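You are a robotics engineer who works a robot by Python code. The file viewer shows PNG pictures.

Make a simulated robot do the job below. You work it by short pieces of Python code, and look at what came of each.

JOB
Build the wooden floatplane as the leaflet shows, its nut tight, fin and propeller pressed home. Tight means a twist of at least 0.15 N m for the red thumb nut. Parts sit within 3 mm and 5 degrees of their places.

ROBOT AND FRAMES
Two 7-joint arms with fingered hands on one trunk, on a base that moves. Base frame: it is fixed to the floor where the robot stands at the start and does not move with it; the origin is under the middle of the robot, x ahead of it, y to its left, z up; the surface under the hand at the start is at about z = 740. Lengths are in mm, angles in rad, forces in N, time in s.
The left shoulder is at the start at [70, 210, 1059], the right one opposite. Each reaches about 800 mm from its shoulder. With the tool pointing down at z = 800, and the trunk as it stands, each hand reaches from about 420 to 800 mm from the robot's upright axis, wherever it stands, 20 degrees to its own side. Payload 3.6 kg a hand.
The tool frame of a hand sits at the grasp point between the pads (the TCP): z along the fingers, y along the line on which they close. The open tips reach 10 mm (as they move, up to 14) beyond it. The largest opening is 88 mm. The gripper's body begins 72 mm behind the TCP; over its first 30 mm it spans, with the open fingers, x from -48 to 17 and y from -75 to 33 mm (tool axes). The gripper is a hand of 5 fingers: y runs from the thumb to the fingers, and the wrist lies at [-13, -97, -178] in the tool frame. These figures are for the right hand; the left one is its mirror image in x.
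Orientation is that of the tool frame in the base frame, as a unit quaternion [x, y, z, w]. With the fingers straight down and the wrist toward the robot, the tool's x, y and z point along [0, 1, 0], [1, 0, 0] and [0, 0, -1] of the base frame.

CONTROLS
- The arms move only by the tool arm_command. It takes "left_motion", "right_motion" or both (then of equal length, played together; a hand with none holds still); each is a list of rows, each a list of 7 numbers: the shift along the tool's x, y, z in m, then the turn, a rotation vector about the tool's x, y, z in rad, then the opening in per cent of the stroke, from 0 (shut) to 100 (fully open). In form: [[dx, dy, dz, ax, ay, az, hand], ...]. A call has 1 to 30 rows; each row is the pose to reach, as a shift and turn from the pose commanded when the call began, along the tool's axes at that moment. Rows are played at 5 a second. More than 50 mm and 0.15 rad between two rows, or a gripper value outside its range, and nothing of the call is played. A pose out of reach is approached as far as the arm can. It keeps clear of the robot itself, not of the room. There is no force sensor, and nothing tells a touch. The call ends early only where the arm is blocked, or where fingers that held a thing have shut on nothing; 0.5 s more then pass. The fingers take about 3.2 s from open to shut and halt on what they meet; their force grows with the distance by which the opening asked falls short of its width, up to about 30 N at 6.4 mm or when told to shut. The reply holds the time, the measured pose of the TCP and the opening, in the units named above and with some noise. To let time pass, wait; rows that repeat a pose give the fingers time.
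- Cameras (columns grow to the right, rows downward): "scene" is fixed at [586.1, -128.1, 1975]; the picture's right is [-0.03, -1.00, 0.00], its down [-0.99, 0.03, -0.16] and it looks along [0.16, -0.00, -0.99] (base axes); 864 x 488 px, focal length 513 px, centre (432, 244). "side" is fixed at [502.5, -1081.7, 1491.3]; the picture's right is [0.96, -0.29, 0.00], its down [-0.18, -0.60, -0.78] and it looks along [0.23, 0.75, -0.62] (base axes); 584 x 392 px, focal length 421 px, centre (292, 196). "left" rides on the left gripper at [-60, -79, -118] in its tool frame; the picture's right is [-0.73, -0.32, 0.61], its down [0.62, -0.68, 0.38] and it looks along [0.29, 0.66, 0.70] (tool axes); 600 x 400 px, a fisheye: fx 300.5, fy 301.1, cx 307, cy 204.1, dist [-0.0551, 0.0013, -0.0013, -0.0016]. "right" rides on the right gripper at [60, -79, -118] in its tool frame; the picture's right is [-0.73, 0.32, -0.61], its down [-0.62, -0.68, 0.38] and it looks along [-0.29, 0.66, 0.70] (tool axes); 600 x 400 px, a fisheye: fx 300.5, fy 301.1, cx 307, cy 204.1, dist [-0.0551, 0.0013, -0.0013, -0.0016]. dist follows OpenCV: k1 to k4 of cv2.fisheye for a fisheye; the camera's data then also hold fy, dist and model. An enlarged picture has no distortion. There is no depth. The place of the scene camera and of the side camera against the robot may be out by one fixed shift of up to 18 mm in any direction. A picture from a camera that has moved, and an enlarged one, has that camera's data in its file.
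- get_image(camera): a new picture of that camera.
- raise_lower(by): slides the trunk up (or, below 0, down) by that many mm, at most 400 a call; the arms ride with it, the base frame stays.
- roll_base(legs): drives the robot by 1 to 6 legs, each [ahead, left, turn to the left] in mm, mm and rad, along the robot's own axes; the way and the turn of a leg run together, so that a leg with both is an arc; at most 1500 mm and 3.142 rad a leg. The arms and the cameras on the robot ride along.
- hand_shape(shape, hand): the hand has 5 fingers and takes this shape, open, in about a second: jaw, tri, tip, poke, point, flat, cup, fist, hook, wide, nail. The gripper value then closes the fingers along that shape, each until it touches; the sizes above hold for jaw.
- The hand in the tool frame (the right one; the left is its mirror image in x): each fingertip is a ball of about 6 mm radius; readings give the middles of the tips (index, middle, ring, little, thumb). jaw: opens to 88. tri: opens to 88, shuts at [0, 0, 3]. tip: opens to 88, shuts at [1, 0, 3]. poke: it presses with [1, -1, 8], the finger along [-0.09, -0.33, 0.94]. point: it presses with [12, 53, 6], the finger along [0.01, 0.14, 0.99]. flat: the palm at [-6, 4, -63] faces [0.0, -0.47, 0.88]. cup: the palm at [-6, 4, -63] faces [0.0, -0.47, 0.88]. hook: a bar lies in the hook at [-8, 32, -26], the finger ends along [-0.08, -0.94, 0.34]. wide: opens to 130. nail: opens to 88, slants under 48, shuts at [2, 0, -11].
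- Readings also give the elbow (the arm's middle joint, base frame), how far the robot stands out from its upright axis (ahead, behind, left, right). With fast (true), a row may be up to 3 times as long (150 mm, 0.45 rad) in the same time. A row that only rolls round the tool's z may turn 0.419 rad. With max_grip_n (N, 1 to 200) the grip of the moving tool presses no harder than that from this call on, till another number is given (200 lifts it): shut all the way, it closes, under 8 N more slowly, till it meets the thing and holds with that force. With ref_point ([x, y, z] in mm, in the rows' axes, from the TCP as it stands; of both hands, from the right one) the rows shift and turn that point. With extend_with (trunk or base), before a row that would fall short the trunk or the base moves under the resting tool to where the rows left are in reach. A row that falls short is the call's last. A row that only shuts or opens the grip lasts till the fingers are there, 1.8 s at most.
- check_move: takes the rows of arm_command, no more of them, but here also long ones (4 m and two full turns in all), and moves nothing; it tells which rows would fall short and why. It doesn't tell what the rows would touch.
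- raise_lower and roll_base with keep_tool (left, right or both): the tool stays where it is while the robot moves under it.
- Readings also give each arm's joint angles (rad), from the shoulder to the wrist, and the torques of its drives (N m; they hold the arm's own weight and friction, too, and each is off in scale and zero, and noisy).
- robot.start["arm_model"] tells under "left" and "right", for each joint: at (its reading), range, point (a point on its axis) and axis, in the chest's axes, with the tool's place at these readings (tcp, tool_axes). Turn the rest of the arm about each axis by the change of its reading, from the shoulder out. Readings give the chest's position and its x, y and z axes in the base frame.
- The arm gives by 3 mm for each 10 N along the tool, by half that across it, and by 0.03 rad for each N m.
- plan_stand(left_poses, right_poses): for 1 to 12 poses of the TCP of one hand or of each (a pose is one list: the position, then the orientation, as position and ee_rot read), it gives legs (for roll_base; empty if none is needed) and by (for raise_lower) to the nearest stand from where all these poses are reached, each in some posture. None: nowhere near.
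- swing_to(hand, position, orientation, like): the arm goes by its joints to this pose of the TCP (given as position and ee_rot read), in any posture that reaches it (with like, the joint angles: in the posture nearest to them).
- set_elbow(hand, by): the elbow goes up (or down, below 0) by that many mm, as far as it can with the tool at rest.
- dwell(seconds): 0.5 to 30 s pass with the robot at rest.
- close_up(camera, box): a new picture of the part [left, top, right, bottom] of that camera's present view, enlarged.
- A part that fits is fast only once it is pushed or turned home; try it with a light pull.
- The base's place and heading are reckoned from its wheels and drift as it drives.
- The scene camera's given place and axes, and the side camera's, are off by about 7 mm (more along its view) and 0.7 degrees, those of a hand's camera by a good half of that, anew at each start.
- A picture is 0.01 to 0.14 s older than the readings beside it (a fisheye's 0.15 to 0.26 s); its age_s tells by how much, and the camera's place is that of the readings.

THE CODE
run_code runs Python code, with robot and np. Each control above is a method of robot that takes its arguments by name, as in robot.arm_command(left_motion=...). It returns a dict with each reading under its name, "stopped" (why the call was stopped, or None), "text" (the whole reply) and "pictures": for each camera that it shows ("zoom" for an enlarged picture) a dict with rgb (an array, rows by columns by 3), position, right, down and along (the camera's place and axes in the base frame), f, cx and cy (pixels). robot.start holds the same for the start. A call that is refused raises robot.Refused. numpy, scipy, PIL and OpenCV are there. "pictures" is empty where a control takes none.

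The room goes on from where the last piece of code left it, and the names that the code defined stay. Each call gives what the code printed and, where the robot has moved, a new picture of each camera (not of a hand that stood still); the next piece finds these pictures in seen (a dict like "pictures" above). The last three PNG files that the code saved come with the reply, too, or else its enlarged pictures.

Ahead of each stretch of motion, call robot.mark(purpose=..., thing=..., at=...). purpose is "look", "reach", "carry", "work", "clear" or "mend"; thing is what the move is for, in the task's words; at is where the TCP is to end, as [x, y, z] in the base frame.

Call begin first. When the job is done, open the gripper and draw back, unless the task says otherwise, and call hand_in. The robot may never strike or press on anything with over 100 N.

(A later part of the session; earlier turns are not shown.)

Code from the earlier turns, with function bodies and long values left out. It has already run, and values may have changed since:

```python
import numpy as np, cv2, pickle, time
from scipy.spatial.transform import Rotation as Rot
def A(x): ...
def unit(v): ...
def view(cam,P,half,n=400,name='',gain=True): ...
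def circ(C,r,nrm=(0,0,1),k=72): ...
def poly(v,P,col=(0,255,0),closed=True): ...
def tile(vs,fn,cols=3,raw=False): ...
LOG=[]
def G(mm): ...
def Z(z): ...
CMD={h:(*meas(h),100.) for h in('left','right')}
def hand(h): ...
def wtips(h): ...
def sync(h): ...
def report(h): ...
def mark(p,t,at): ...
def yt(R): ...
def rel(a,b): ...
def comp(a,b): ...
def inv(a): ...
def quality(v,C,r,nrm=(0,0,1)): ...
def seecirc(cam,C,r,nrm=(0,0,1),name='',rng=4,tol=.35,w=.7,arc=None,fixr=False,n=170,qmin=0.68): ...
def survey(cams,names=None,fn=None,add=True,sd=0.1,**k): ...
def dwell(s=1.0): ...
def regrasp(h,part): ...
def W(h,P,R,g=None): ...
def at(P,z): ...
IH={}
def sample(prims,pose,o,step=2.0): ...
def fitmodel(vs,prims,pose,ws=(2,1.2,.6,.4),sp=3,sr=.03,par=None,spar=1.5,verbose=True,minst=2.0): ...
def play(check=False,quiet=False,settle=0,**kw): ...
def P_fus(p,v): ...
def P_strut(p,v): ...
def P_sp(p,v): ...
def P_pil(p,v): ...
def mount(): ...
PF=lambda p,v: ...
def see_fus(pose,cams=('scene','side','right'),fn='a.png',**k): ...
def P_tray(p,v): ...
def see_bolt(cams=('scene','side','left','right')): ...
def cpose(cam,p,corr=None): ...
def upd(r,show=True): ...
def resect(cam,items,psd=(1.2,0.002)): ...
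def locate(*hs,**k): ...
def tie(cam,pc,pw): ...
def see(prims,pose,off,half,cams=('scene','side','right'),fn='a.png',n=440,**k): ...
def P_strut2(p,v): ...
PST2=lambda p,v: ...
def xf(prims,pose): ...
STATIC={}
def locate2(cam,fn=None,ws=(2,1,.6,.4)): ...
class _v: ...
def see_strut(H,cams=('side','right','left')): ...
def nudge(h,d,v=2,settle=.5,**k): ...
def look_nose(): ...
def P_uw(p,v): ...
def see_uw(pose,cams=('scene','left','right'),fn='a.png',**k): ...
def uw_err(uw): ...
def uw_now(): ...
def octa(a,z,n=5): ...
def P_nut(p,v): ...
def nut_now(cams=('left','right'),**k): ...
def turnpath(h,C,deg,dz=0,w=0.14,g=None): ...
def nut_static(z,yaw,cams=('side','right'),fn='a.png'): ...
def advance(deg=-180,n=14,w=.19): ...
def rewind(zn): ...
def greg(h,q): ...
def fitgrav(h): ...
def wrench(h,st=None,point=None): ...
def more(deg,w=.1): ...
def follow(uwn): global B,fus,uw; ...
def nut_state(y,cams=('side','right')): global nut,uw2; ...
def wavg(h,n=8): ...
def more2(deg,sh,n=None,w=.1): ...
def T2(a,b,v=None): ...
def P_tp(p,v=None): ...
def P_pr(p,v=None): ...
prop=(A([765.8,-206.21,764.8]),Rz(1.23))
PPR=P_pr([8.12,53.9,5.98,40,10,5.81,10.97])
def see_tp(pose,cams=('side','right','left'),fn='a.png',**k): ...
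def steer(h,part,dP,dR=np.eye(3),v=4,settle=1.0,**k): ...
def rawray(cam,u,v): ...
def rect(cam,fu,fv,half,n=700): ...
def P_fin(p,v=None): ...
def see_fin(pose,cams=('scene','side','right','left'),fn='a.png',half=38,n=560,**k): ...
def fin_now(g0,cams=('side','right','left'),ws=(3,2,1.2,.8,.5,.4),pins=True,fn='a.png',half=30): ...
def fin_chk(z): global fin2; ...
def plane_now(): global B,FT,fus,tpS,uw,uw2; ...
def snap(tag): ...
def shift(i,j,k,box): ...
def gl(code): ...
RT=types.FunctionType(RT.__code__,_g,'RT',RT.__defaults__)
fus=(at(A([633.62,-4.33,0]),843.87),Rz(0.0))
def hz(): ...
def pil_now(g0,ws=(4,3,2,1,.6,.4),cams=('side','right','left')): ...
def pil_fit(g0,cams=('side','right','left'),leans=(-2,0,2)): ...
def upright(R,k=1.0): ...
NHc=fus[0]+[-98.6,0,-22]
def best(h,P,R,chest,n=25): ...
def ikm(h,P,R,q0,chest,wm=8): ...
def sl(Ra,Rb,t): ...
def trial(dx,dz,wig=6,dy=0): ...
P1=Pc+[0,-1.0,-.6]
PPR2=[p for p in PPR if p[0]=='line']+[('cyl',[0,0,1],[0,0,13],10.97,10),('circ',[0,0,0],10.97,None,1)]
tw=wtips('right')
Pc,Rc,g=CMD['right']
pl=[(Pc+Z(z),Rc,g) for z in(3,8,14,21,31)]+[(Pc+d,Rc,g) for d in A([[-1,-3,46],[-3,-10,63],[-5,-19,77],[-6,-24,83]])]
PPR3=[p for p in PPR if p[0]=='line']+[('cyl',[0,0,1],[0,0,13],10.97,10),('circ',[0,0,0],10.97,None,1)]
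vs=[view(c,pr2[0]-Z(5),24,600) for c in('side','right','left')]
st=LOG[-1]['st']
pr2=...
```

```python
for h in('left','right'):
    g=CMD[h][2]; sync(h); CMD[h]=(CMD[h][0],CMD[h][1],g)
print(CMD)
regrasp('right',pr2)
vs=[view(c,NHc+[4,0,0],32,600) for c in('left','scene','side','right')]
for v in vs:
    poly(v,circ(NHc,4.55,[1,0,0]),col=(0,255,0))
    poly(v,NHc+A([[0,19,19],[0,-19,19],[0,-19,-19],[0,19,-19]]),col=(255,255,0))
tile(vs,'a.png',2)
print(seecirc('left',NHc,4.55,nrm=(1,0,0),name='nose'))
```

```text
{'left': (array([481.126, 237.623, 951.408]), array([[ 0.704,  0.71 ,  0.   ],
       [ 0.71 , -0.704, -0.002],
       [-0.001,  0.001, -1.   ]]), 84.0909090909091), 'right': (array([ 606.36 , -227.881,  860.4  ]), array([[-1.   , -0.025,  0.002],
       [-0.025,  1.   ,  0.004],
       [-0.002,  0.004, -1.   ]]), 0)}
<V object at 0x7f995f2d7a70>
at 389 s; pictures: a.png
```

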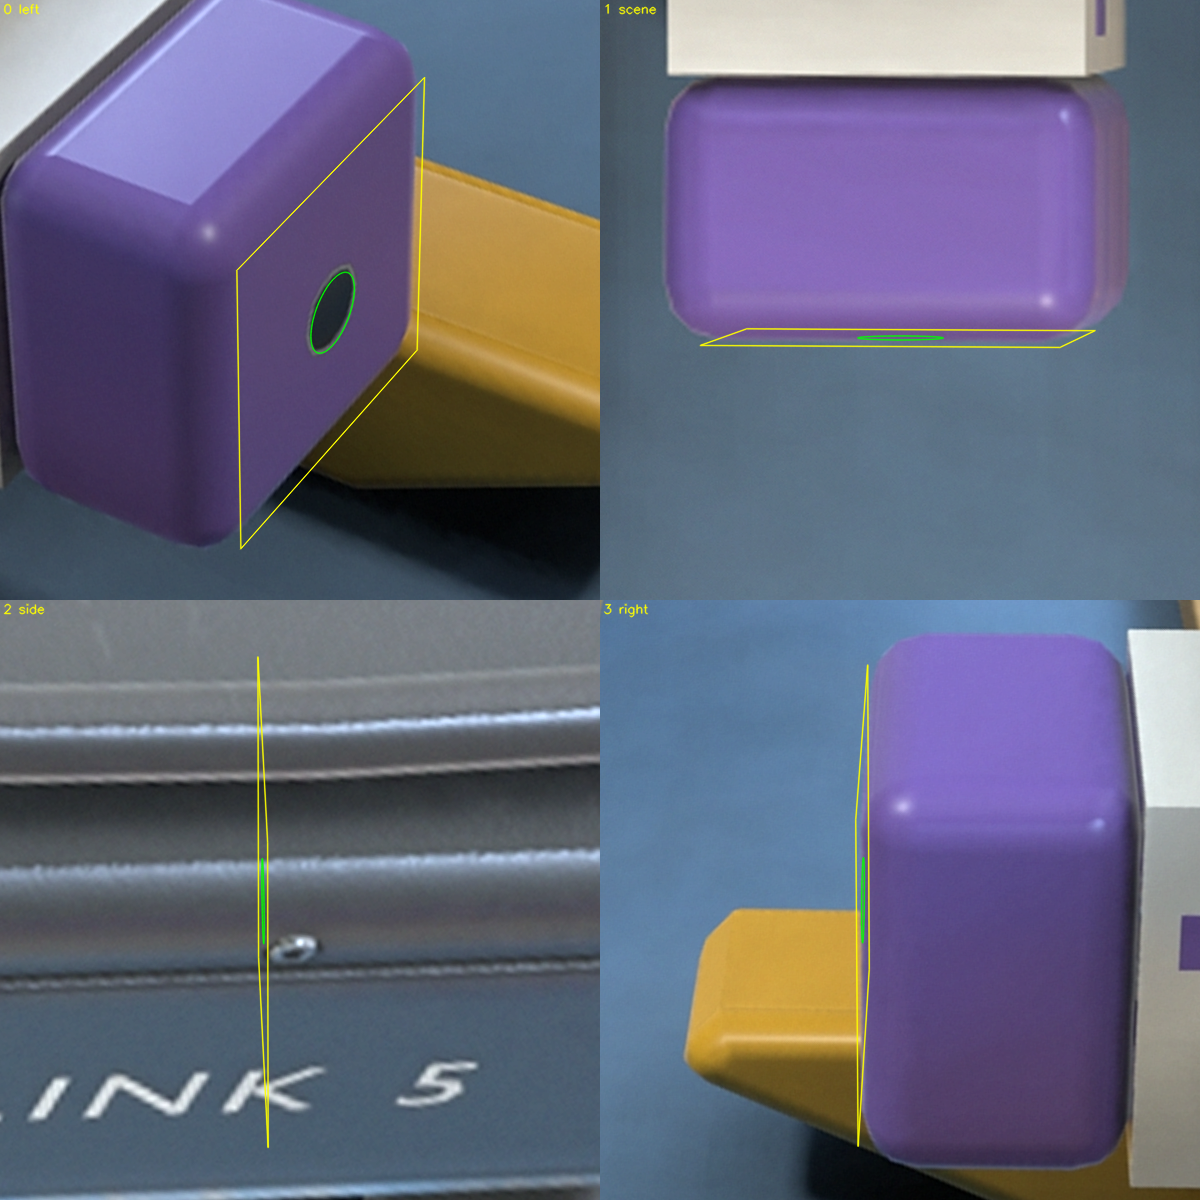

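```python
NHc=A([535.45,-4.33,821.9])
RPR=np.c_[[0,1,0],[0,0,-1],[-1,0,0]].astype(float)   # propeller frame when mounted
print(np.linalg.det(RPR), W('right',NHc,RPR))
BOX={'fus':([535,-27,799],[776,19,845]),'uw':([603,-153,790],[662,145,881]),'nut':([616,-21,880],[650,13,896]),'flR':([505,-95,747],[765,-48,778]),'flL':([505,40,747],[765,87,778]),'desk':([463,-900,700],[1100,560,748]),'hold':([525,-225,747],[780,-193,766]),'fin':([733,-13,849],[778,4,905]),'pil':([679,-17,843],[704,8,875])}
def hpts(h,withprop):
    s=1 if h=='right' else -1
    p=[([s*x,y,z],8) for x in(-40,-14,10) for y,z in((15,-15),(28,-45),(28,-75),(0,-40))]+[([s*x,y,3],7) for x in(-8,8) for y in(-14,14)]+[([s*5,-40,-45],16),([s*0,-50,-80],24),([s*-30,-50,-90],22),([s*60,-79,-118],30),([s*-13,-97,-178],55),([s*-13,-65,-130],45)]
    if withprop: p+=[([x,0,6],10) for x in(-46,-25,25,46)]+[([0,0,21.5],4)]
    return p
def clear(h,rows,withprop=False):
    for i,(P,R,g) in enumerate(rows):
        b_=(1e9,'')
        for p,r_ in hpts(h,withprop):
            w_=P+R@A(p)
            for n_,(lo,hi) in BOX.items():
                d_=np.linalg.norm(np.maximum(0,np.maximum(A(lo)-w_,w_-A(hi))))-r_
                if d_<b_[0]: b_=(round(d_),n_,p)
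        print(i,P.round(0),b_)
Pa,Ra,_=CMD['right']; Pe,Re,_=W('right',NHc-[29,0,0],RPR)
N=22; u=np.linspace(0,1,N+1)[1:]; wt=np.minimum(1,np.minimum(np.arange(1,N+1)/3,np.arange(N,0,-1)/4)); ts=np.cumsum(wt)/wt.sum()
b1=A([520,-215,870]); b2=A([455,-10,840])
rowsR=[((1-t)**3*Pa+3*t*(1-t)**2*b1+3*t*t*(1-t)*b2+t**3*Pe,sl(Ra,Re,min(1,t/.96)),0) for t in ts]
La,LR,lg=CMD['left']; Le=A([632.5,56,898.]); LRe=RT(-45)
l1=A([560,150,955]); l2=A([632.5,56,950])
rowsL=[((1-t)**3*La+3*t*(1-t)**2*l1+3*t*t*(1-t)*l2+t**3*Le,sl(LR,LRe,t),lg+(G(14)-lg)*min(1,t/.8)) for t in ts]
clear('right',rowsR,True); clear('left',rowsL[-8:])
print(max(np.linalg.norm(Rot.from_matrix(a_[1].T@b_[1]).as_rotvec()) for a_,b_ in zip(rowsR,rowsR[1:])))
play(left=rowsL,right=rowsR,check=True)
```

```text
1.0 (array([523.144,  -4.933, 822.185]), array([[ 0.005, -0.003,  1.   ],
       [-0.999,  0.032,  0.005],
       [-0.032, -0.999, -0.003]]), None)
0 [ 602. -227.  861.] (42, 'uw', [-40, 28, -45])
1 [ 593. -224.  862.] (38, 'uw', [-40, 28, -45])
2 [ 581. -218.  862.] (30, 'uw', [-40, 28, -45])
3 [ 568. -210.  862.] (23, 'uw', [-40, 15, -15])
4 [ 557. -199.  862.] (16, 'uw', [-40, 15, -15])
5 [ 546. -187.  861.] (13, 'uw', [-46, 0, 6])
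6 [ 535. -173.  860.] (16, 'uw', [-46, 0, 6])
7 [ 525. -158.  858.] (28, 'uw', [-46, 0, 6])
8 [ 517. -142.  856.] (39, 'uw', [-46, 0, 6])
9 [ 509. -126.  853.] (49, 'uw', [-46, 0, 6])
10 [ 502. -109.  851.] (42, 'fus', [-40, 15, -15])
11 [495. -93. 848.] (27, 'fus', [-46, 0, 6])
12 [490. -77. 845.] (16, 'fus', [-46, 0, 6])
13 [487. -62. 842.] (16, 'fus', [-46, 0, 6])
14 [484. -48. 839.] (21, 'fus', [-46, 0, 6])
15 [483. -36. 836.] (25, 'fus', [-46, 0, 6])
16 [483. -25. 833.] (28, 'fus', [0, 0, 21.5])
17 [484. -16. 830.] (26, 'fus', [0, 0, 21.5])
18 [487.  -9. 826.] (23, 'fus', [0, 0, 21.5])
19 [490.  -6. 824.] (19, 'fus', [0, 0, 21.5])
20 [493.  -5. 823.] (17, 'fus', [0, 0, 21.5])
21 [494.  -5. 822.] (15, 'fus', [0, 0, 21.5])
0 [617.  76. 932.] (41, 'uw', [-8, 14, 3])
1 [622.  70. 927.] (36, 'uw', [-8, 14, 3])
2 [626.  65. 922.] (31, 'uw', [-8, 14, 3])
3 [629.  60. 916.] (25, 'uw', [-8, 14, 3])
4 [631.  58. 909.] (18, 'uw', [8, -14, 3])
5 [632.  56. 904.] (13, 'uw', [-8, 14, 3])
6 [632.  56. 900.] (9, 'uw', [-8, 14, 3])
7 [632.  56. 898.] (7, 'uw', [8, -14, 3])
0.11022979029927737
22 rows: every row is in reach
left fingertips at the last pose, as now bent (base frame): [[661.0, 25.0, 895.0], [671.0, 35.0, 896.0], [681.0, 45.0, 898.0], [688.0, 56.0, 911.0], [603.0, 90.0, 897.0]]
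right fingertips at the last pose, as now bent (base frame): [[499.0, -10.0, 811.0], [499.0, 5.0, 811.0], [440.0, 17.0, 829.0], [436.0, 27.0, 830.0], [498.0, -4.0, 838.0]]
at 389 s; pictures: scene, side
```

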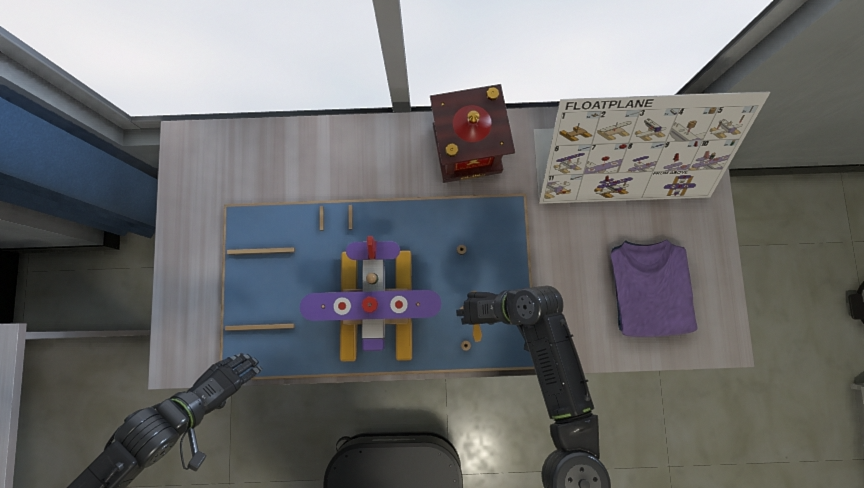

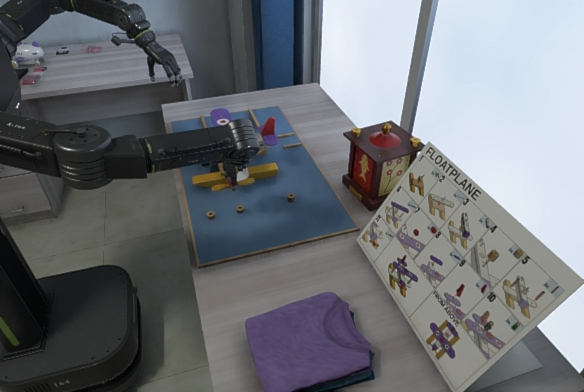

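```python
b1=A([495,-238,876]); b2=A([447,-18,848])
rowsR=[((1-t)**3*Pa+3*t*(1-t)**2*b1+3*t*t*(1-t)*b2+t**3*Pe,sl(Ra,Re,min(1,t/.96)),0) for t in ts]
import io,contextlib
buf=io.StringIO()
with contextlib.redirect_stdout(buf): clear('right',rowsR,True); play(left=rowsL,right=rowsR,check=True)
print(buf.getvalue())
if 'every row is in reach' in buf.getvalue():
    mark('carry','propeller',Pe)
    play(left=rowsL,right=rowsR,settle=.5)
```

```text
0 [ 601. -228.  861.] (43, 'uw', [-40, 28, -45])
1 [ 590. -228.  862.] (41, 'uw', [-40, 28, -45])
2 [ 574. -224.  864.] (35, 'uw', [-40, 28, -45])
3 [ 560. -218.  865.] (33, 'uw', [-40, 28, -45])
4 [ 546. -209.  865.] (31, 'uw', [-40, 15, -15])
5 [ 534. -198.  865.] (29, 'uw', [-46, 0, 6])
6 [ 522. -185.  864.] (31, 'uw', [-46, 0, 6])
7 [ 512. -170.  862.] (41, 'uw', [-46, 0, 6])
8 [ 503. -154.  861.] (52, 'uw', [-46, 0, 6])
9 [ 496. -138.  859.] (62, 'uw', [-46, 0, 6])
10 [ 489. -121.  856.] (59, 'fus', [-46, 0, 6])
11 [ 484. -104.  853.] (42, 'fus', [-46, 0, 6])
12 [480. -87. 850.] (31, 'fus', [-46, 0, 6])
13 [478. -71. 847.] (27, 'fus', [-46, 0, 6])
14 [476. -56. 844.] (29, 'fus', [-46, 0, 6])
15 [476. -42. 840.] (31, 'fus', [-46, 0, 6])
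16 [478. -29. 836.] (33, 'fus', [0, 0, 21.5])
17 [481. -19. 832.] (29, 'fus', [0, 0, 21.5])
18 [485. -11. 828.] (25, 'fus', [0, 0, 21.5])
19 [489.  -7. 825.] (20, 'fus', [0, 0, 21.5])
20 [492.  -6. 823.] (17, 'fus', [0, 0, 21.5])
21 [494.  -5. 822.] (15, 'fus', [0, 0, 21.5])
22 rows: every row is in reach
left fingertips at the last pose, as now bent (base frame): [[661.0, 25.0, 895.0], [671.0, 35.0, 896.0], [681.0, 45.0, 898.0], [688.0, 56.0, 911.0], [603.0, 90.0, 897.0]]
right fingertips at the last pose, as now bent (base frame): [[499.0, -10.0, 811.0], [499.0, 5.0, 811.0], [440.0, 17.0, 829.0], [436.0, 27.0, 830.0], [498.0, -4.0, 838.0]]

left at [634.3  59.2 898.4] ypr [-44.66  -0.04  -0.01] w 14.6 | hand-cmd [1.8 3.2 0.4] [-1. -0.  6.] read [635.2, 60.7, 901.1] 
   q [1.758, 0.422, -2.014, 1.292, 1.84, -0.627, 0.005] elbow [355.3, 316.2, 1154.9] tq [16.76, 0.09, 5.58, -0.03, 0.06, 0.5, -0.07] chest [0.0, 0.2, 1114.2] t 395.0 
   tips [[-4.7, 13.1, 3.4], [9.3, 13.1, 2.3], [24.1, 13.5, 1.5], [35.6, 14.9, -10.3], [0.3, -14.3, 2.2]]
right at [496.3  -5.3 822.1] ypr [ 92.41  68.87 -68.57] w 15.5 | hand-cmd [ 2.2 -0.4 -0.1] [ 1. -2.  0.] read [495.8, -3.8, 823.9] 
   q [1.667, 0.037, -2.346, 1.972, 0.473, -1.395, -0.721] elbow [375.6, -200.1, 1127.3] tq [12.92, 1.03, 4.53, 0.22, -0.37, -0.3, 0.06] chest [0.0, 0.2, 1114.2] t 395.0 
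   tips [[6.5, 12.1, 3.8], [-7.3, 12.6, 3.4], [-21.2, -4.4, -54.8], [-30.9, -4.7, -58.4], [0.8, -15.8, 2.1]]
at 395 s; pictures: scene, right, left, side
```

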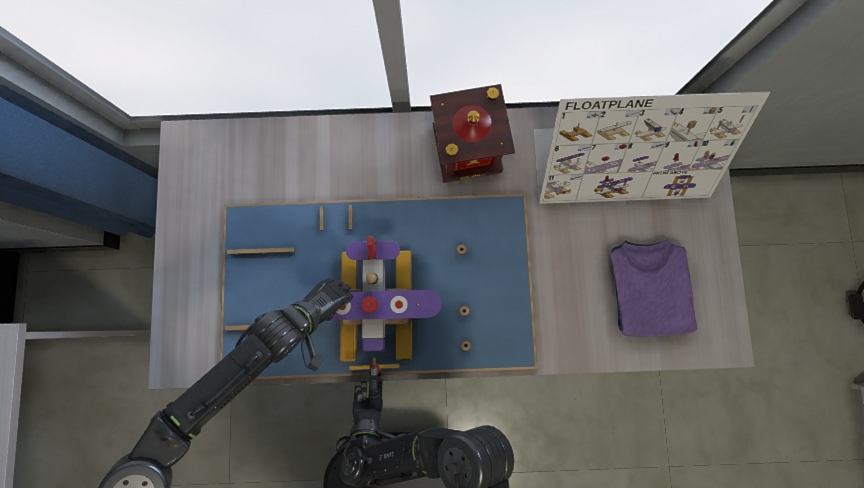

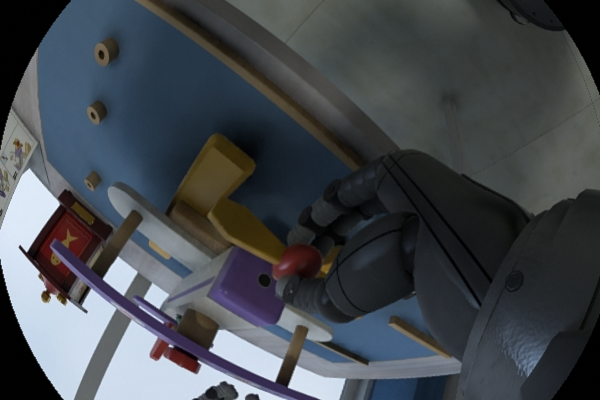

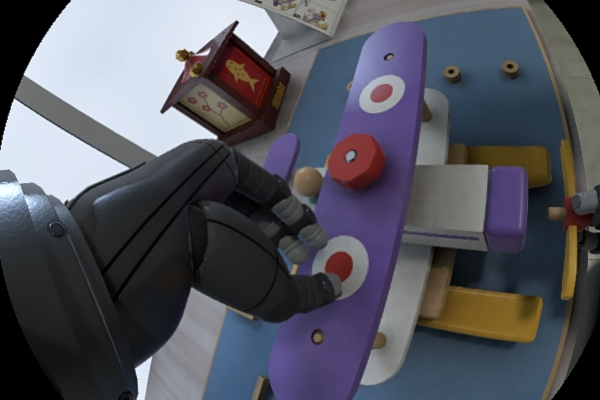

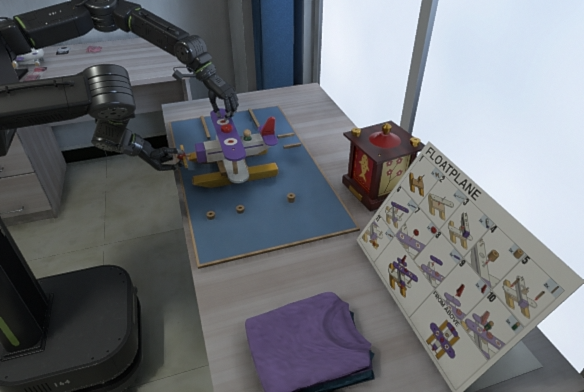

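```python
locate2('right',ws=(4,3,2,1,.6,.4)); locate2('left',ws=(4,3,2,1,.6,.4))
PRP=[None]
def P_prop(p,v):
    zb,zr,rp,lp=p
    o=PRP[0][1].T@(A(v.ray(0,0)[0])-PRP[0][0]); d=unit(o)
    hl,w1,x2,w2,w0=53.9,5.98,40,10,5.81
    pr=[('cyl',[0,0,-1],[0,0,-lp+2],rp,14)] if d[2]<.5 else []
    pr+=[('cyl',[0,0,9],[0,0,13],10.97,5)]
    if abs(d[2])<.35:
        pr+=[('circ',[0,0,0],10.97,None,1),('circ',[0,0,-lp],2.7,None,1 if d[2]>0 else -1)]
    t=1 if o[1]>0 else -1
    for s in(1,-1):
        for tt in(1,-1):
            for z in(zb,zr):
                facevis=(o[2]>zb) if z==zb else (o[2]<zr)
                if (tt==t)!=facevis or (facevis and abs(d[2])>.3):      # silhouette edges, or a well seen crease
                    pr.append(('line',[s*(hl-1),tt*(w1+.3),z],[s*(x2+1),tt*(w2-.3),z],6)); pr.append(('line',[s*x2,tt*w2,z],[s*14,tt*(w0+.15),z],12))
    return pr
PRPAR=[8.1,2.1,4.0,14.0]
def prop_now(g0,cams=('scene','side','left','right'),ws=(3,2,1.2,.8,.5,.4),par=False,fn='a.png'):
    PRP[0]=g0
    vs=[view(c,g0[0]+[6,0,0],24,480) for c in cams]+[view(c,g0[0],58,480) for c in cams]
    if par: o=fitmodel(vs,P_prop,g0,ws=ws,sr=.1,par=PRPAR)[0]
    else: o=fitmodel(vs,lambda p,v:P_prop(PRPAR,v),g0,ws=ws,sr=.1)
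    for v in vs[:len(cams)]: poly(v,circ(NHc,4.55,[1,0,0]),col=(255,255,0))
    tile(vs,fn,len(cams))
    tip=o[0]+o[1]@Z(-14)
    print('TIP-hole',(tip-NHc).round(2),'HUB-hole',(o[0]-NHc).round(2),'rot err deg (roll,pitch,yaw)',np.degrees(Rot.from_matrix(o[1]@RPR.T).as_rotvec()).round(2))
    return o
pr2=prop_now(comp(hand('right')[:2],IH['right']))
pr2=prop_now(pr2,par=True,ws=(1.5,1,.6,.4))
print(np.round(wtips('left'),1),wrench('left')[0],wrench('right')[0])
```

```text
tie right [-2.04  0.11 -0.98] [ 0.03  0.12 -0.07]
tie left [-0.63 -1.45 -0.51] [-0.11 -0.02 -0.11]
model at [505.92  -5.44 821.15] yaw/lean [ 91.51 -57.28  -1.5 ] moved [-0.58 -0.7   0.54] [ 0.91 -0.33  1.56] +- [0.01 0.02 0.03] [0.08 0.1  0.03] scene:81/146 0.09 side:79/146 0.12 left:71/146 0.09 right:20/118 0.12 scene:102/146 0.08 side:66/146 0.10 left:104/146 0.12 right:49/118 0.14 
TIP-hole [-15.53  -0.74  -0.67] HUB-hole [-29.53  -1.11  -0.75] rot err deg (roll,pitch,yaw) [ 1.   -0.32  1.51]
model at [505.88  -5.44 821.16] yaw/lean [ 91.55 -57.27  -1.55] moved [-0.05 -0.01  0.01] [-0.59  0.18  0.05] +- [0.03 0.02 0.03] [0.09 0.1  0.03] scene:87/146 0.09 side:90/146 0.11 left:77/146 0.11 right:16/118 0.17 scene:135/146 0.10 side:110/146 0.10 left:113/146 0.12 right:40/118 0.14 par [ 8.83  2.03  4.03 13.95] +- [0.04 0.04 0.02 0.04]
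TIP-hole [-15.58  -0.73  -0.7 ] HUB-hole [-29.57  -1.11  -0.74] rot err deg (roll,pitch,yaw) [ 0.41 -0.13  1.55]
[[639.7  44.8 894.6]
 [649.5  54.7 895.7]
 [660.2  65.  896.5]
 [669.3  72.2 908.3]
 [623.7  67.6 895.7]] [ 0.02  -0.089  0.006  0.02  -0.007  0.024] [-0.027 -0.251  0.779  0.024 -0.068  0.049]
at 395 s; pictures: a.png
```

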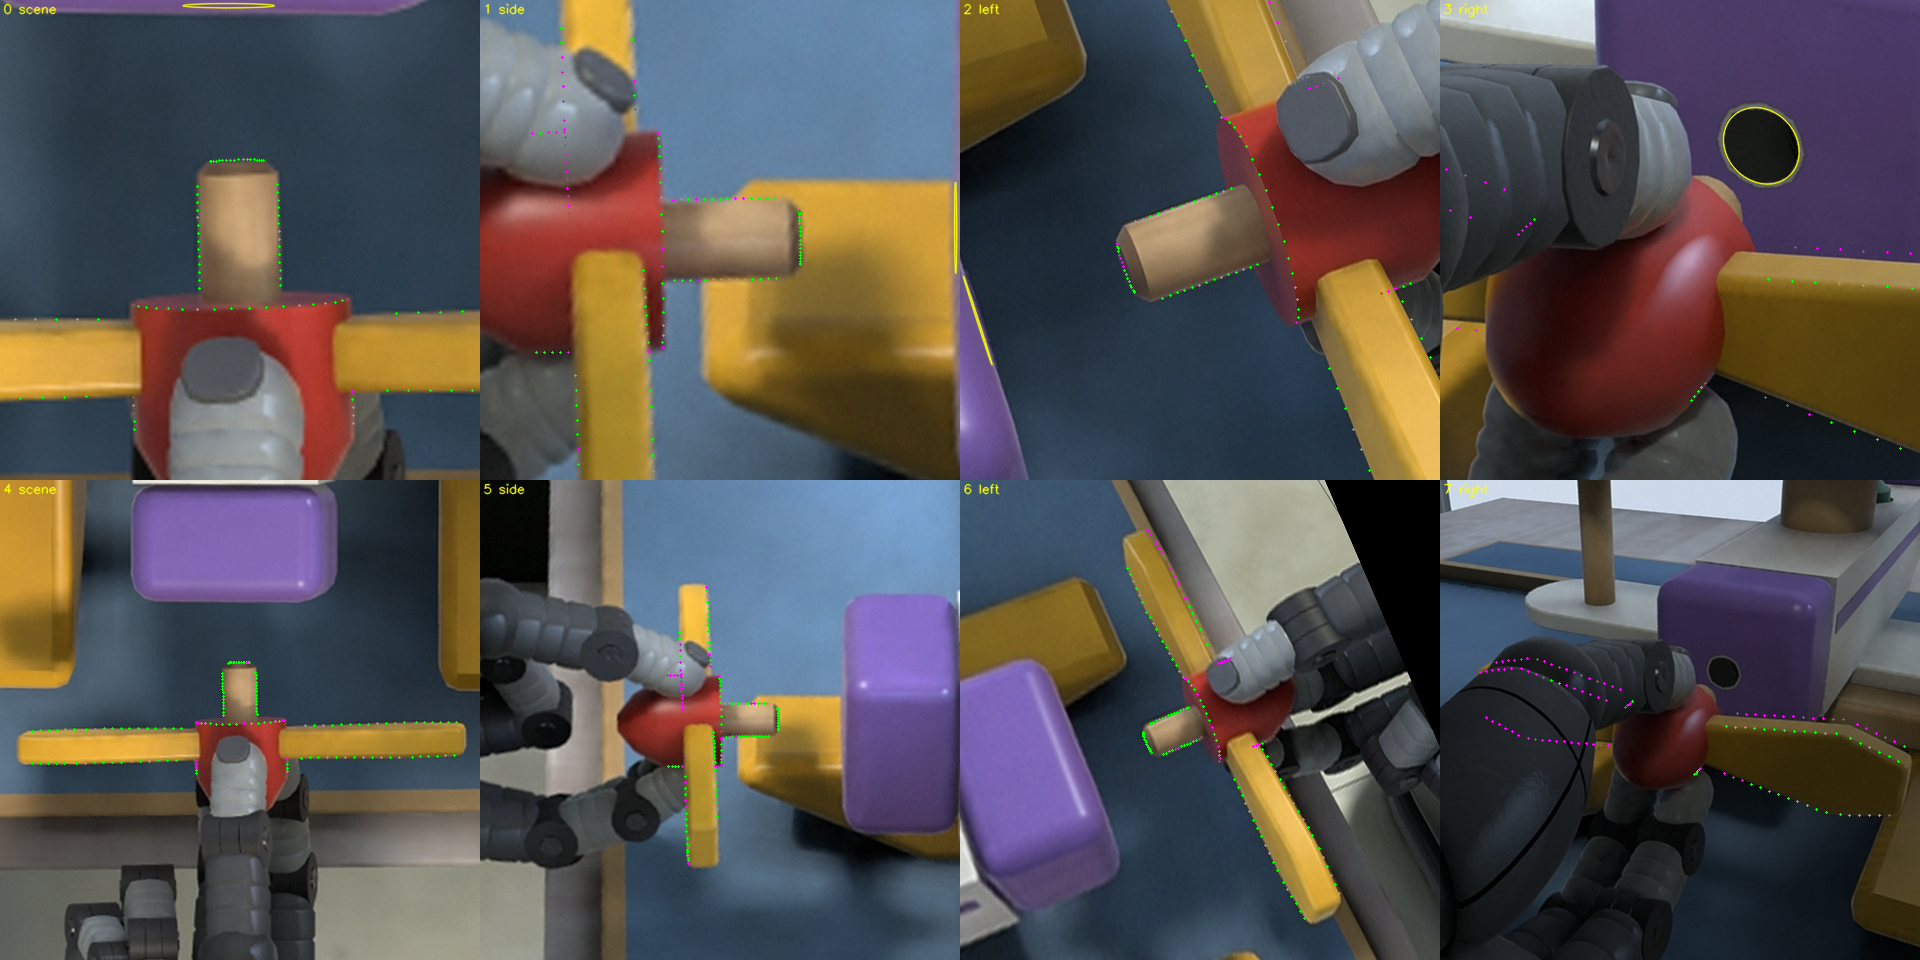

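```python
PRPAR=[8.8,2.05,4.02,13.95]
mark('carry','propeller',W('right',NHc,RPR)[0])
Lp,LR,lg=CMD['left']; Pc,Rc,g=CMD['right']
dR=RPR@pr2[1].T; off=hand('right')[0]-pr2[0]; Pn=Pc+[10.5,.9,.3]+(dR@off-off); Rn=dR@Rc
zs=[2.5,5.5,8,10,12,14,15.5,16.5]; tt=A([.1,.27,.45,.62,.77,.89,.97,1])
rowsL=[(Lp+[.08*max(0,z-8),0,-z],LR,lg) for z in zs]
rowsR=[(Pc+(Pn-Pc)*t,sl(Rc,Rn,t),0) for t in tt]
play(left=rowsL,right=rowsR,settle=.8)
print(wrench('left')[0],wrench('right')[0])
f2=see_fus(fus,cams=('scene','side'),fn='b.png')
locate2('right',ws=(3,2,1,.6,.4)); locate2('left',ws=(3,2,1,.6,.4))
pr2=prop_now((pr2[0]+[9.5,.9,1],RPR),ws=(4,3,2,1.2,.8,.5,.4),cams=('scene','side','left'))
pr2=prop_now(pr2,ws=(1.5,1,.6,.4))
```

```text
left at [631.4  60.1 890.4] ypr [-44.63  -0.05  -0.04] w 15.3 | hand-cmd [-1.8  4.1  8.9] [-1. -0.  6.] read [633.8, 58.5, 891.6] 
   q [1.735, 0.417, -2.011, 1.278, 1.831, -0.618, 0.002] elbow [354.3, 311.4, 1149.5] tq [7.45, -0.13, -0.57, 1.64, -0.35, -0.59, -0.25] chest [-3.4, 0.7, 1113.4] t 398.7 
   tips [[-4.7, 13.1, 3.4], [9.3, 13.1, 2.3], [24.1, 13.5, 1.5], [35.6, 14.9, -10.3], [0.5, -14.2, 2.5]]
right at [507.6  -3.4 822.6] ypr [ 98.22  72.47 -62.83] w 16.1 | hand-cmd [2.9 0.4 0. ] [-3. -2.  2.] read [505.6, -2.5, 825.4] 
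   q [1.665, 0.03, -2.334, 1.918, 0.51, -1.374, -0.749] elbow [375.8, -195.8, 1122.2] tq [13.26, 1.29, 4.57, 0.12, -0.39, -0.33, 0.07] chest [-3.4, 0.7, 1113.4] t 398.7 
   tips [[6.9, 13.4, 3.4], [-7.3, 12.6, 3.4], [-21.2, -4.4, -54.8], [-30.9, -4.7, -58.4], [0.3, -14.9, 2.0]]
[  2.514  -1.32  -17.929  -0.048  -0.171   0.008] [-0.271 -0.813  1.13   0.078 -0.066  0.133]
model at [633.62  -4.42 843.79] yaw/lean [-0.02  0.04 -0.05] moved [ 0.   -0.09 -0.08] [ 0.05  0.04 -0.02] +- [0.04 0.04 0.05] [0.11 0.04 0.04] scene:34/320 0.11 side:39/340 0.06 scene:51/320 0.12 side:44/340 0.10 
tie right [-2.8  -0.9   0.23] [ 0.03  0.03 -0.03]
tie left [ 0.96 -2.93 -0.64] [-0.05 -0.01 -0.09]
model at [516.4   -4.6  822.98] yaw/lean [ 88.87 -57.28   1.13] moved [ 1.03 -0.06  0.82] [-1.92  0.07 -1.13] +- [0.01 0.02 0.03] [0.55 0.1  0.05] scene:87/146 0.11 side:99/146 0.12 left:88/146 0.10 scene:138/146 0.09 side:97/146 0.10 left:117/146 0.09 
TIP-hole [-5.05 -0.55  1.07] HUB-hole [-19.05  -0.27   1.08] rot err deg (roll,pitch,yaw) [-1.92  0.07 -1.13]
model at [516.41  -4.63 823.01] yaw/lean [ 88.89 -57.29   1.11] moved [ 0.01 -0.03  0.03] [-0.21 -0.14  0.03] +- [0.01 0.02 0.03] [0.08 0.09 0.03] scene:87/146 0.11 side:100/146 0.13 left:86/146 0.10 right:18/118 0.17 scene:136/146 0.11 side:111/146 0.11 left:118/146 0.10 right:46/118 0.12 
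TIP-hole [-5.05 -0.57  1.14] HUB-hole [-19.04  -0.3    1.11] rot err deg (roll,pitch,yaw) [-2.13 -0.07 -1.11]
at 399 s; pictures: scene, right, left, side, b.png, a.png
```

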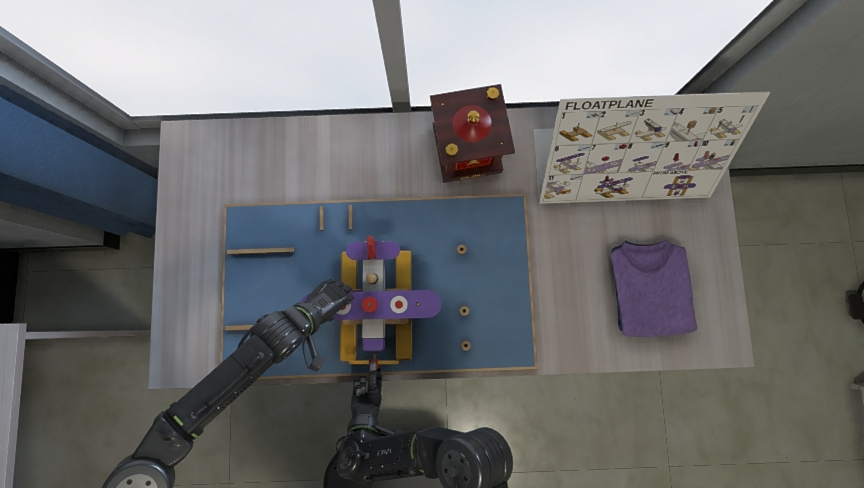

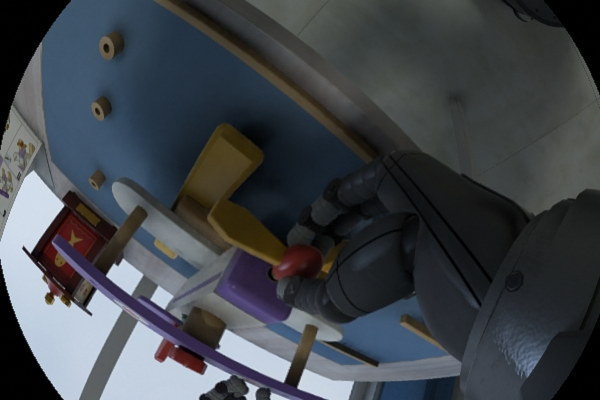

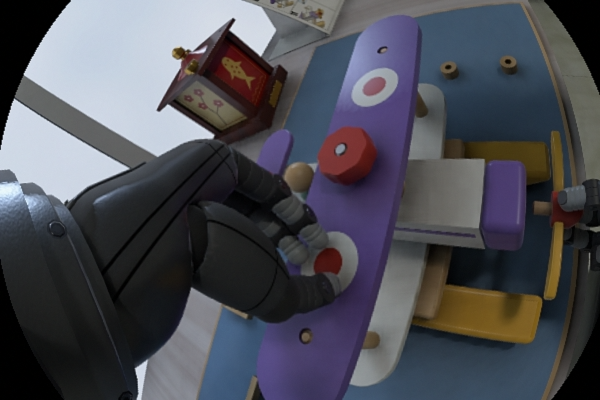

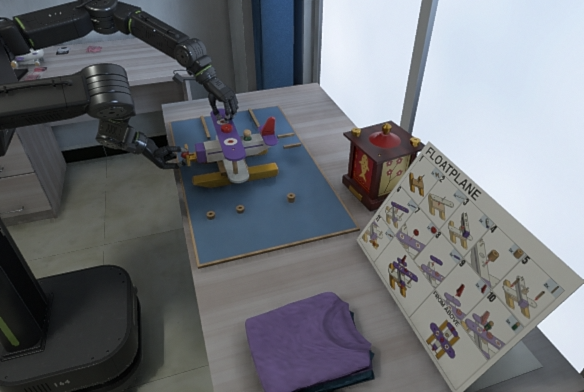

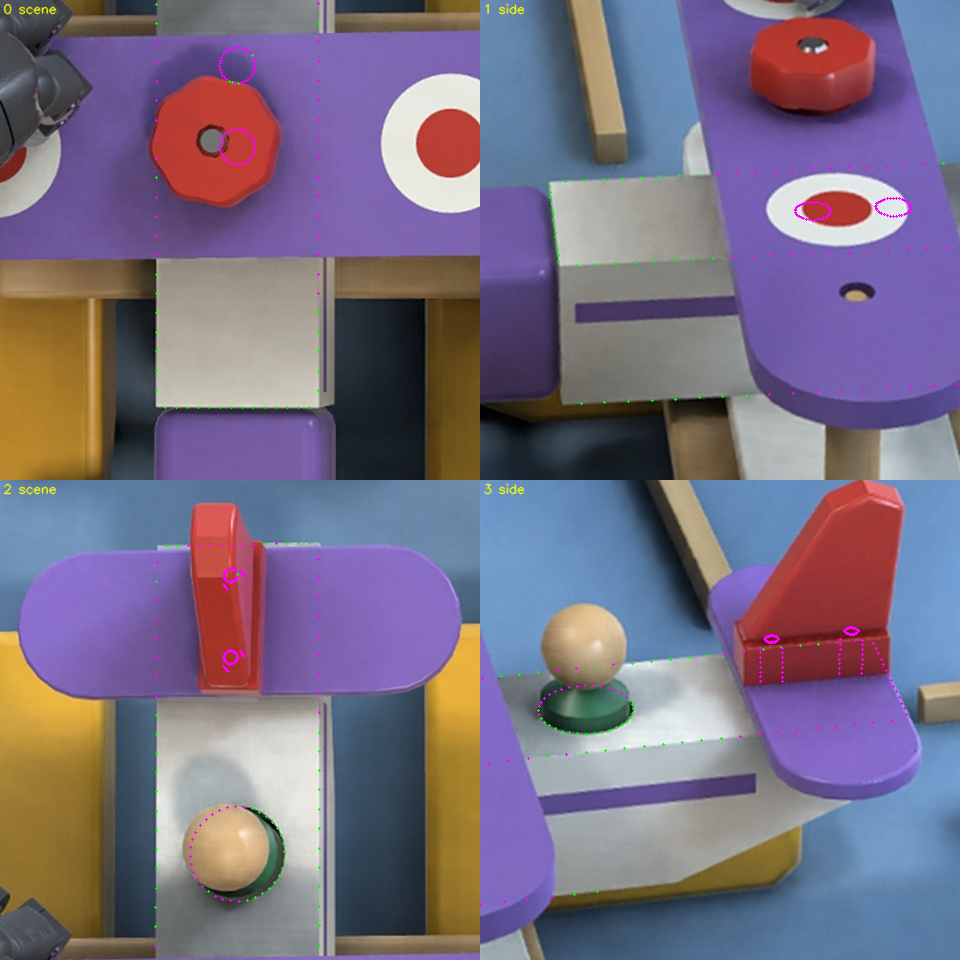

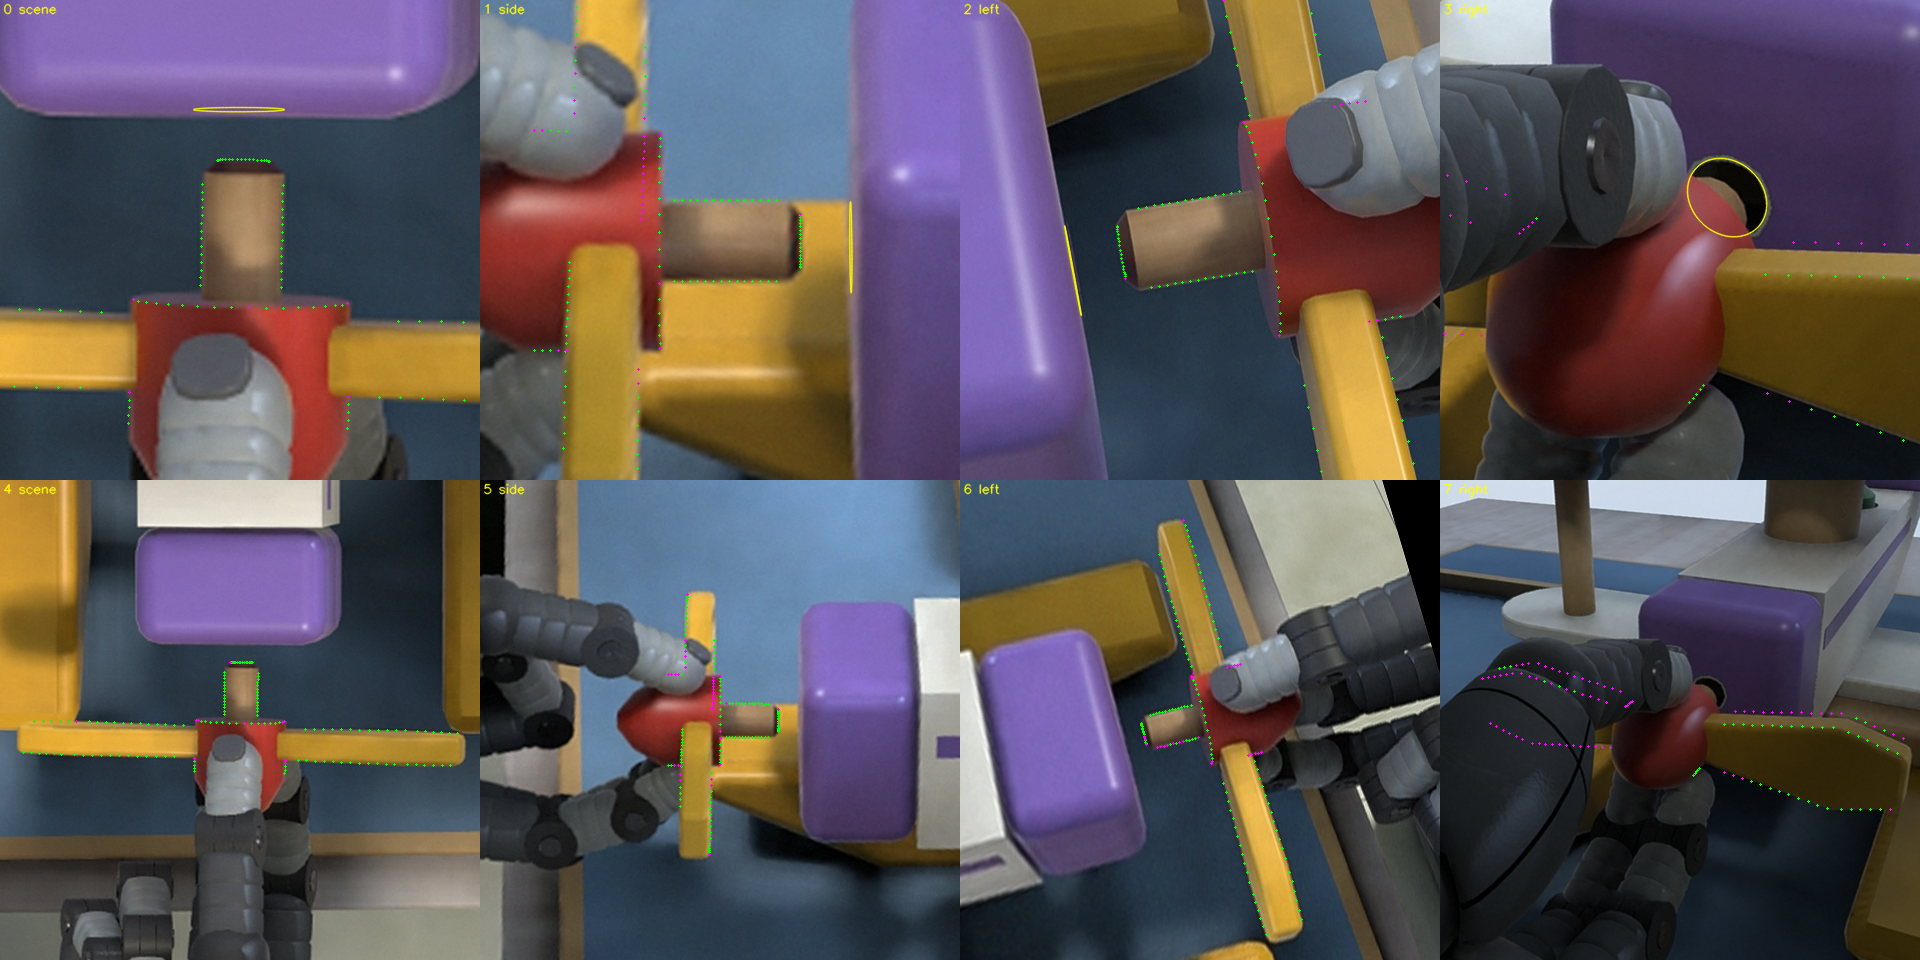

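```python
def prop_step(dx,kp=.6,kr=.5,v=1.5,settle=.6,measure=True):
    global pr2
    tip=pr2[0]+pr2[1]@Z(-14); e=NHc-tip
    dR=Rot.from_rotvec(Rot.from_matrix(RPR@pr2[1].T).as_rotvec()*kr).as_matrix()
    Pc,Rc,g=CMD['right']; off=hand('right')[0]-tip; lat=A([0,e[1]*kp,e[2]*kp])+(dR@off-off)
    n=max(2,int(np.ceil(abs(dx)/v)))
    play(right=[(Pc+lat*min(1,(i+1)/2)+[dx*(i+1)/n,0,0],sl(Rc,dR@Rc,min(1,(i+1)/2)),g) for i in range(n)],settle=settle,quiet=True)
    print('R',wrench('right',LOG[-2]['st'])[0],wrench('right')[0],'L',wrench('left')[0])
    if measure:
        locate2('left'); locate2('right')
        g0=(pr2[0]+[dx,e[1]*.8,e[2]*.8],dR@pr2[1]); g0=(A([min(g0[0][0],NHc[0]),g0[0][1],g0[0][2]]),g0[1])
        pr2=prop_now(g0,cams=('scene','side','left'))
prop_step(4.5)
```

```text
R [ 0.568 -0.011 -0.167  0.059 -0.18   0.037] [ 0.417 -0.396  1.207  0.031  0.042  0.068] L [  3.688  -1.807 -19.01    0.013   0.055  -0.101]
tie left [ 0.1  -2.42 -0.64] [-0.01 -0.04 -0.09]
tie right [-2.22 -0.57 -0.94] [0.03 0.06 0.03]
model at [521.62  -4.97 823.12] yaw/lean [ 89.39 -57.29   0.61] moved [ 0.71 -0.8   1.01] [ 2.42  0.02 -0.06] +- [0.01 0.02 0.04] [0.51 0.1  0.04] scene:67/146 0.08 side:100/146 0.13 left:87/146 0.04 scene:115/146 0.09 side:109/146 0.11 left:119/146 0.10 
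TIP-hole [ 0.17 -0.79  1.22] HUB-hole [-13.83  -0.64   1.22] rot err deg (roll,pitch,yaw) [ 1.36 -0.01 -0.61]
at 400 s; pictures: scene, right, left, side, a.png
```

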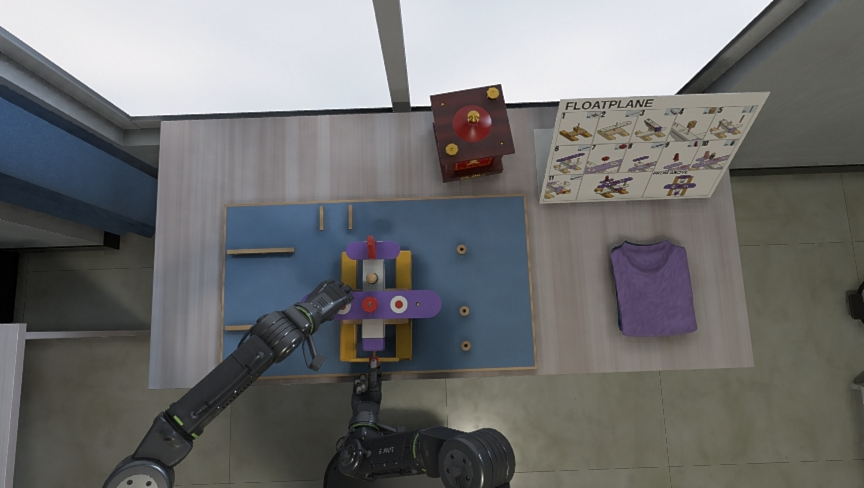

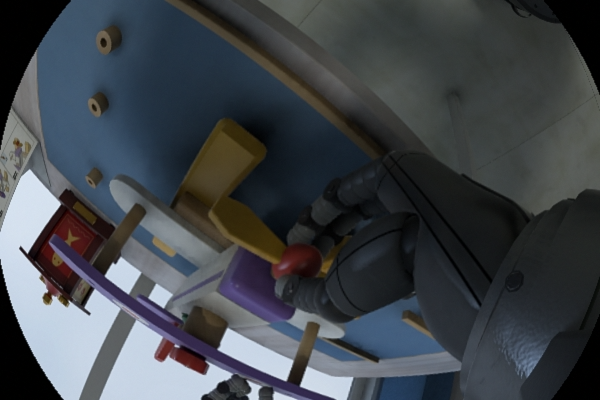

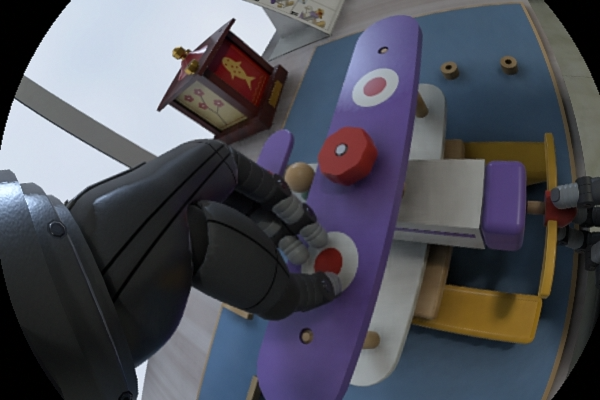

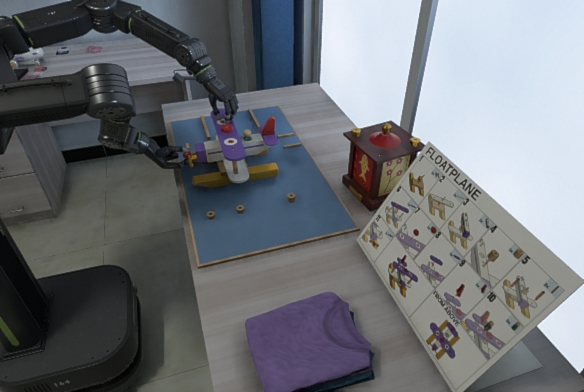

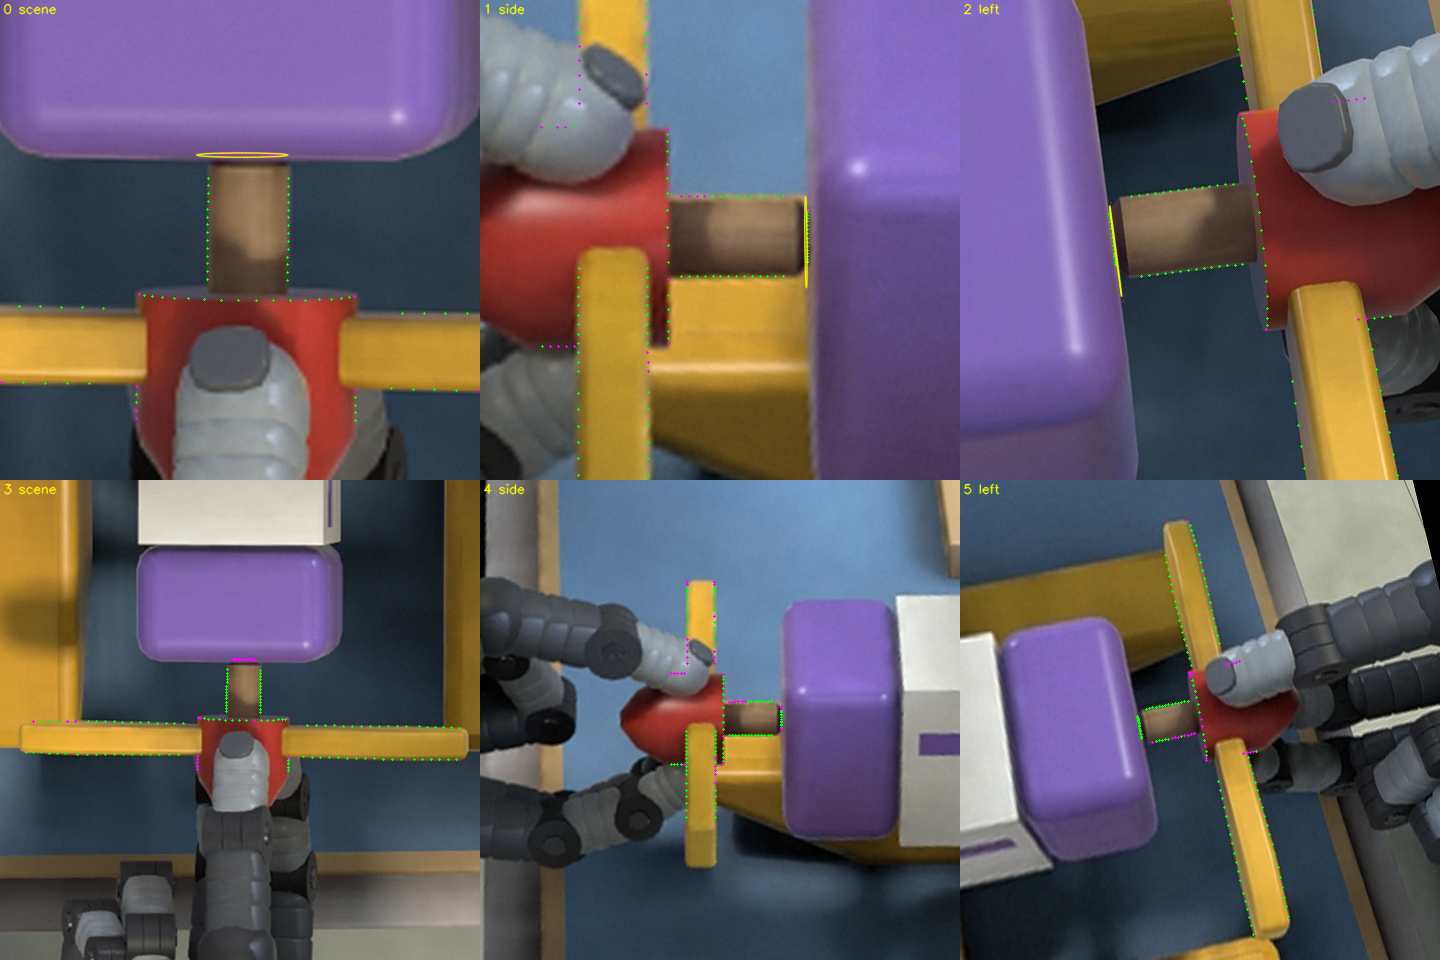

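```python
prop_step(3.2,kp=.85,kr=.4,v=.8)
```

```text
R [ 3.634 -0.346 -0.427  0.106  0.005  0.09 ] [ 2.63   0.133 -0.009  0.019  0.029  0.032] L [  2.875  -1.035 -17.642   0.093  -0.081   0.063]
tie left [ 0.05 -2.8   0.51] [-0.05  0.03 -0.06]
tie right [ 1.42 -1.48 -0.02] [0.07 0.35 0.33]
model at [523.61  -3.59 821.36] yaw/lean [ 89.69 -57.29   0.31] moved [-1.21  0.75 -0.79] [-0.59 -0.23  0.06] +- [0.01 0.03 0.04] [0.55 0.1  0.04] scene:79/146 0.11 side:74/146 0.14 left:76/146 0.07 scene:120/146 0.11 side:80/146 0.12 left:93/146 0.10 
TIP-hole [ 2.16  0.67 -0.49] HUB-hole [-11.84   0.74  -0.54] rot err deg (roll,pitch,yaw) [ 0.22 -0.23 -0.31]
at 402 s; pictures: scene, right, left, side, a.png
```

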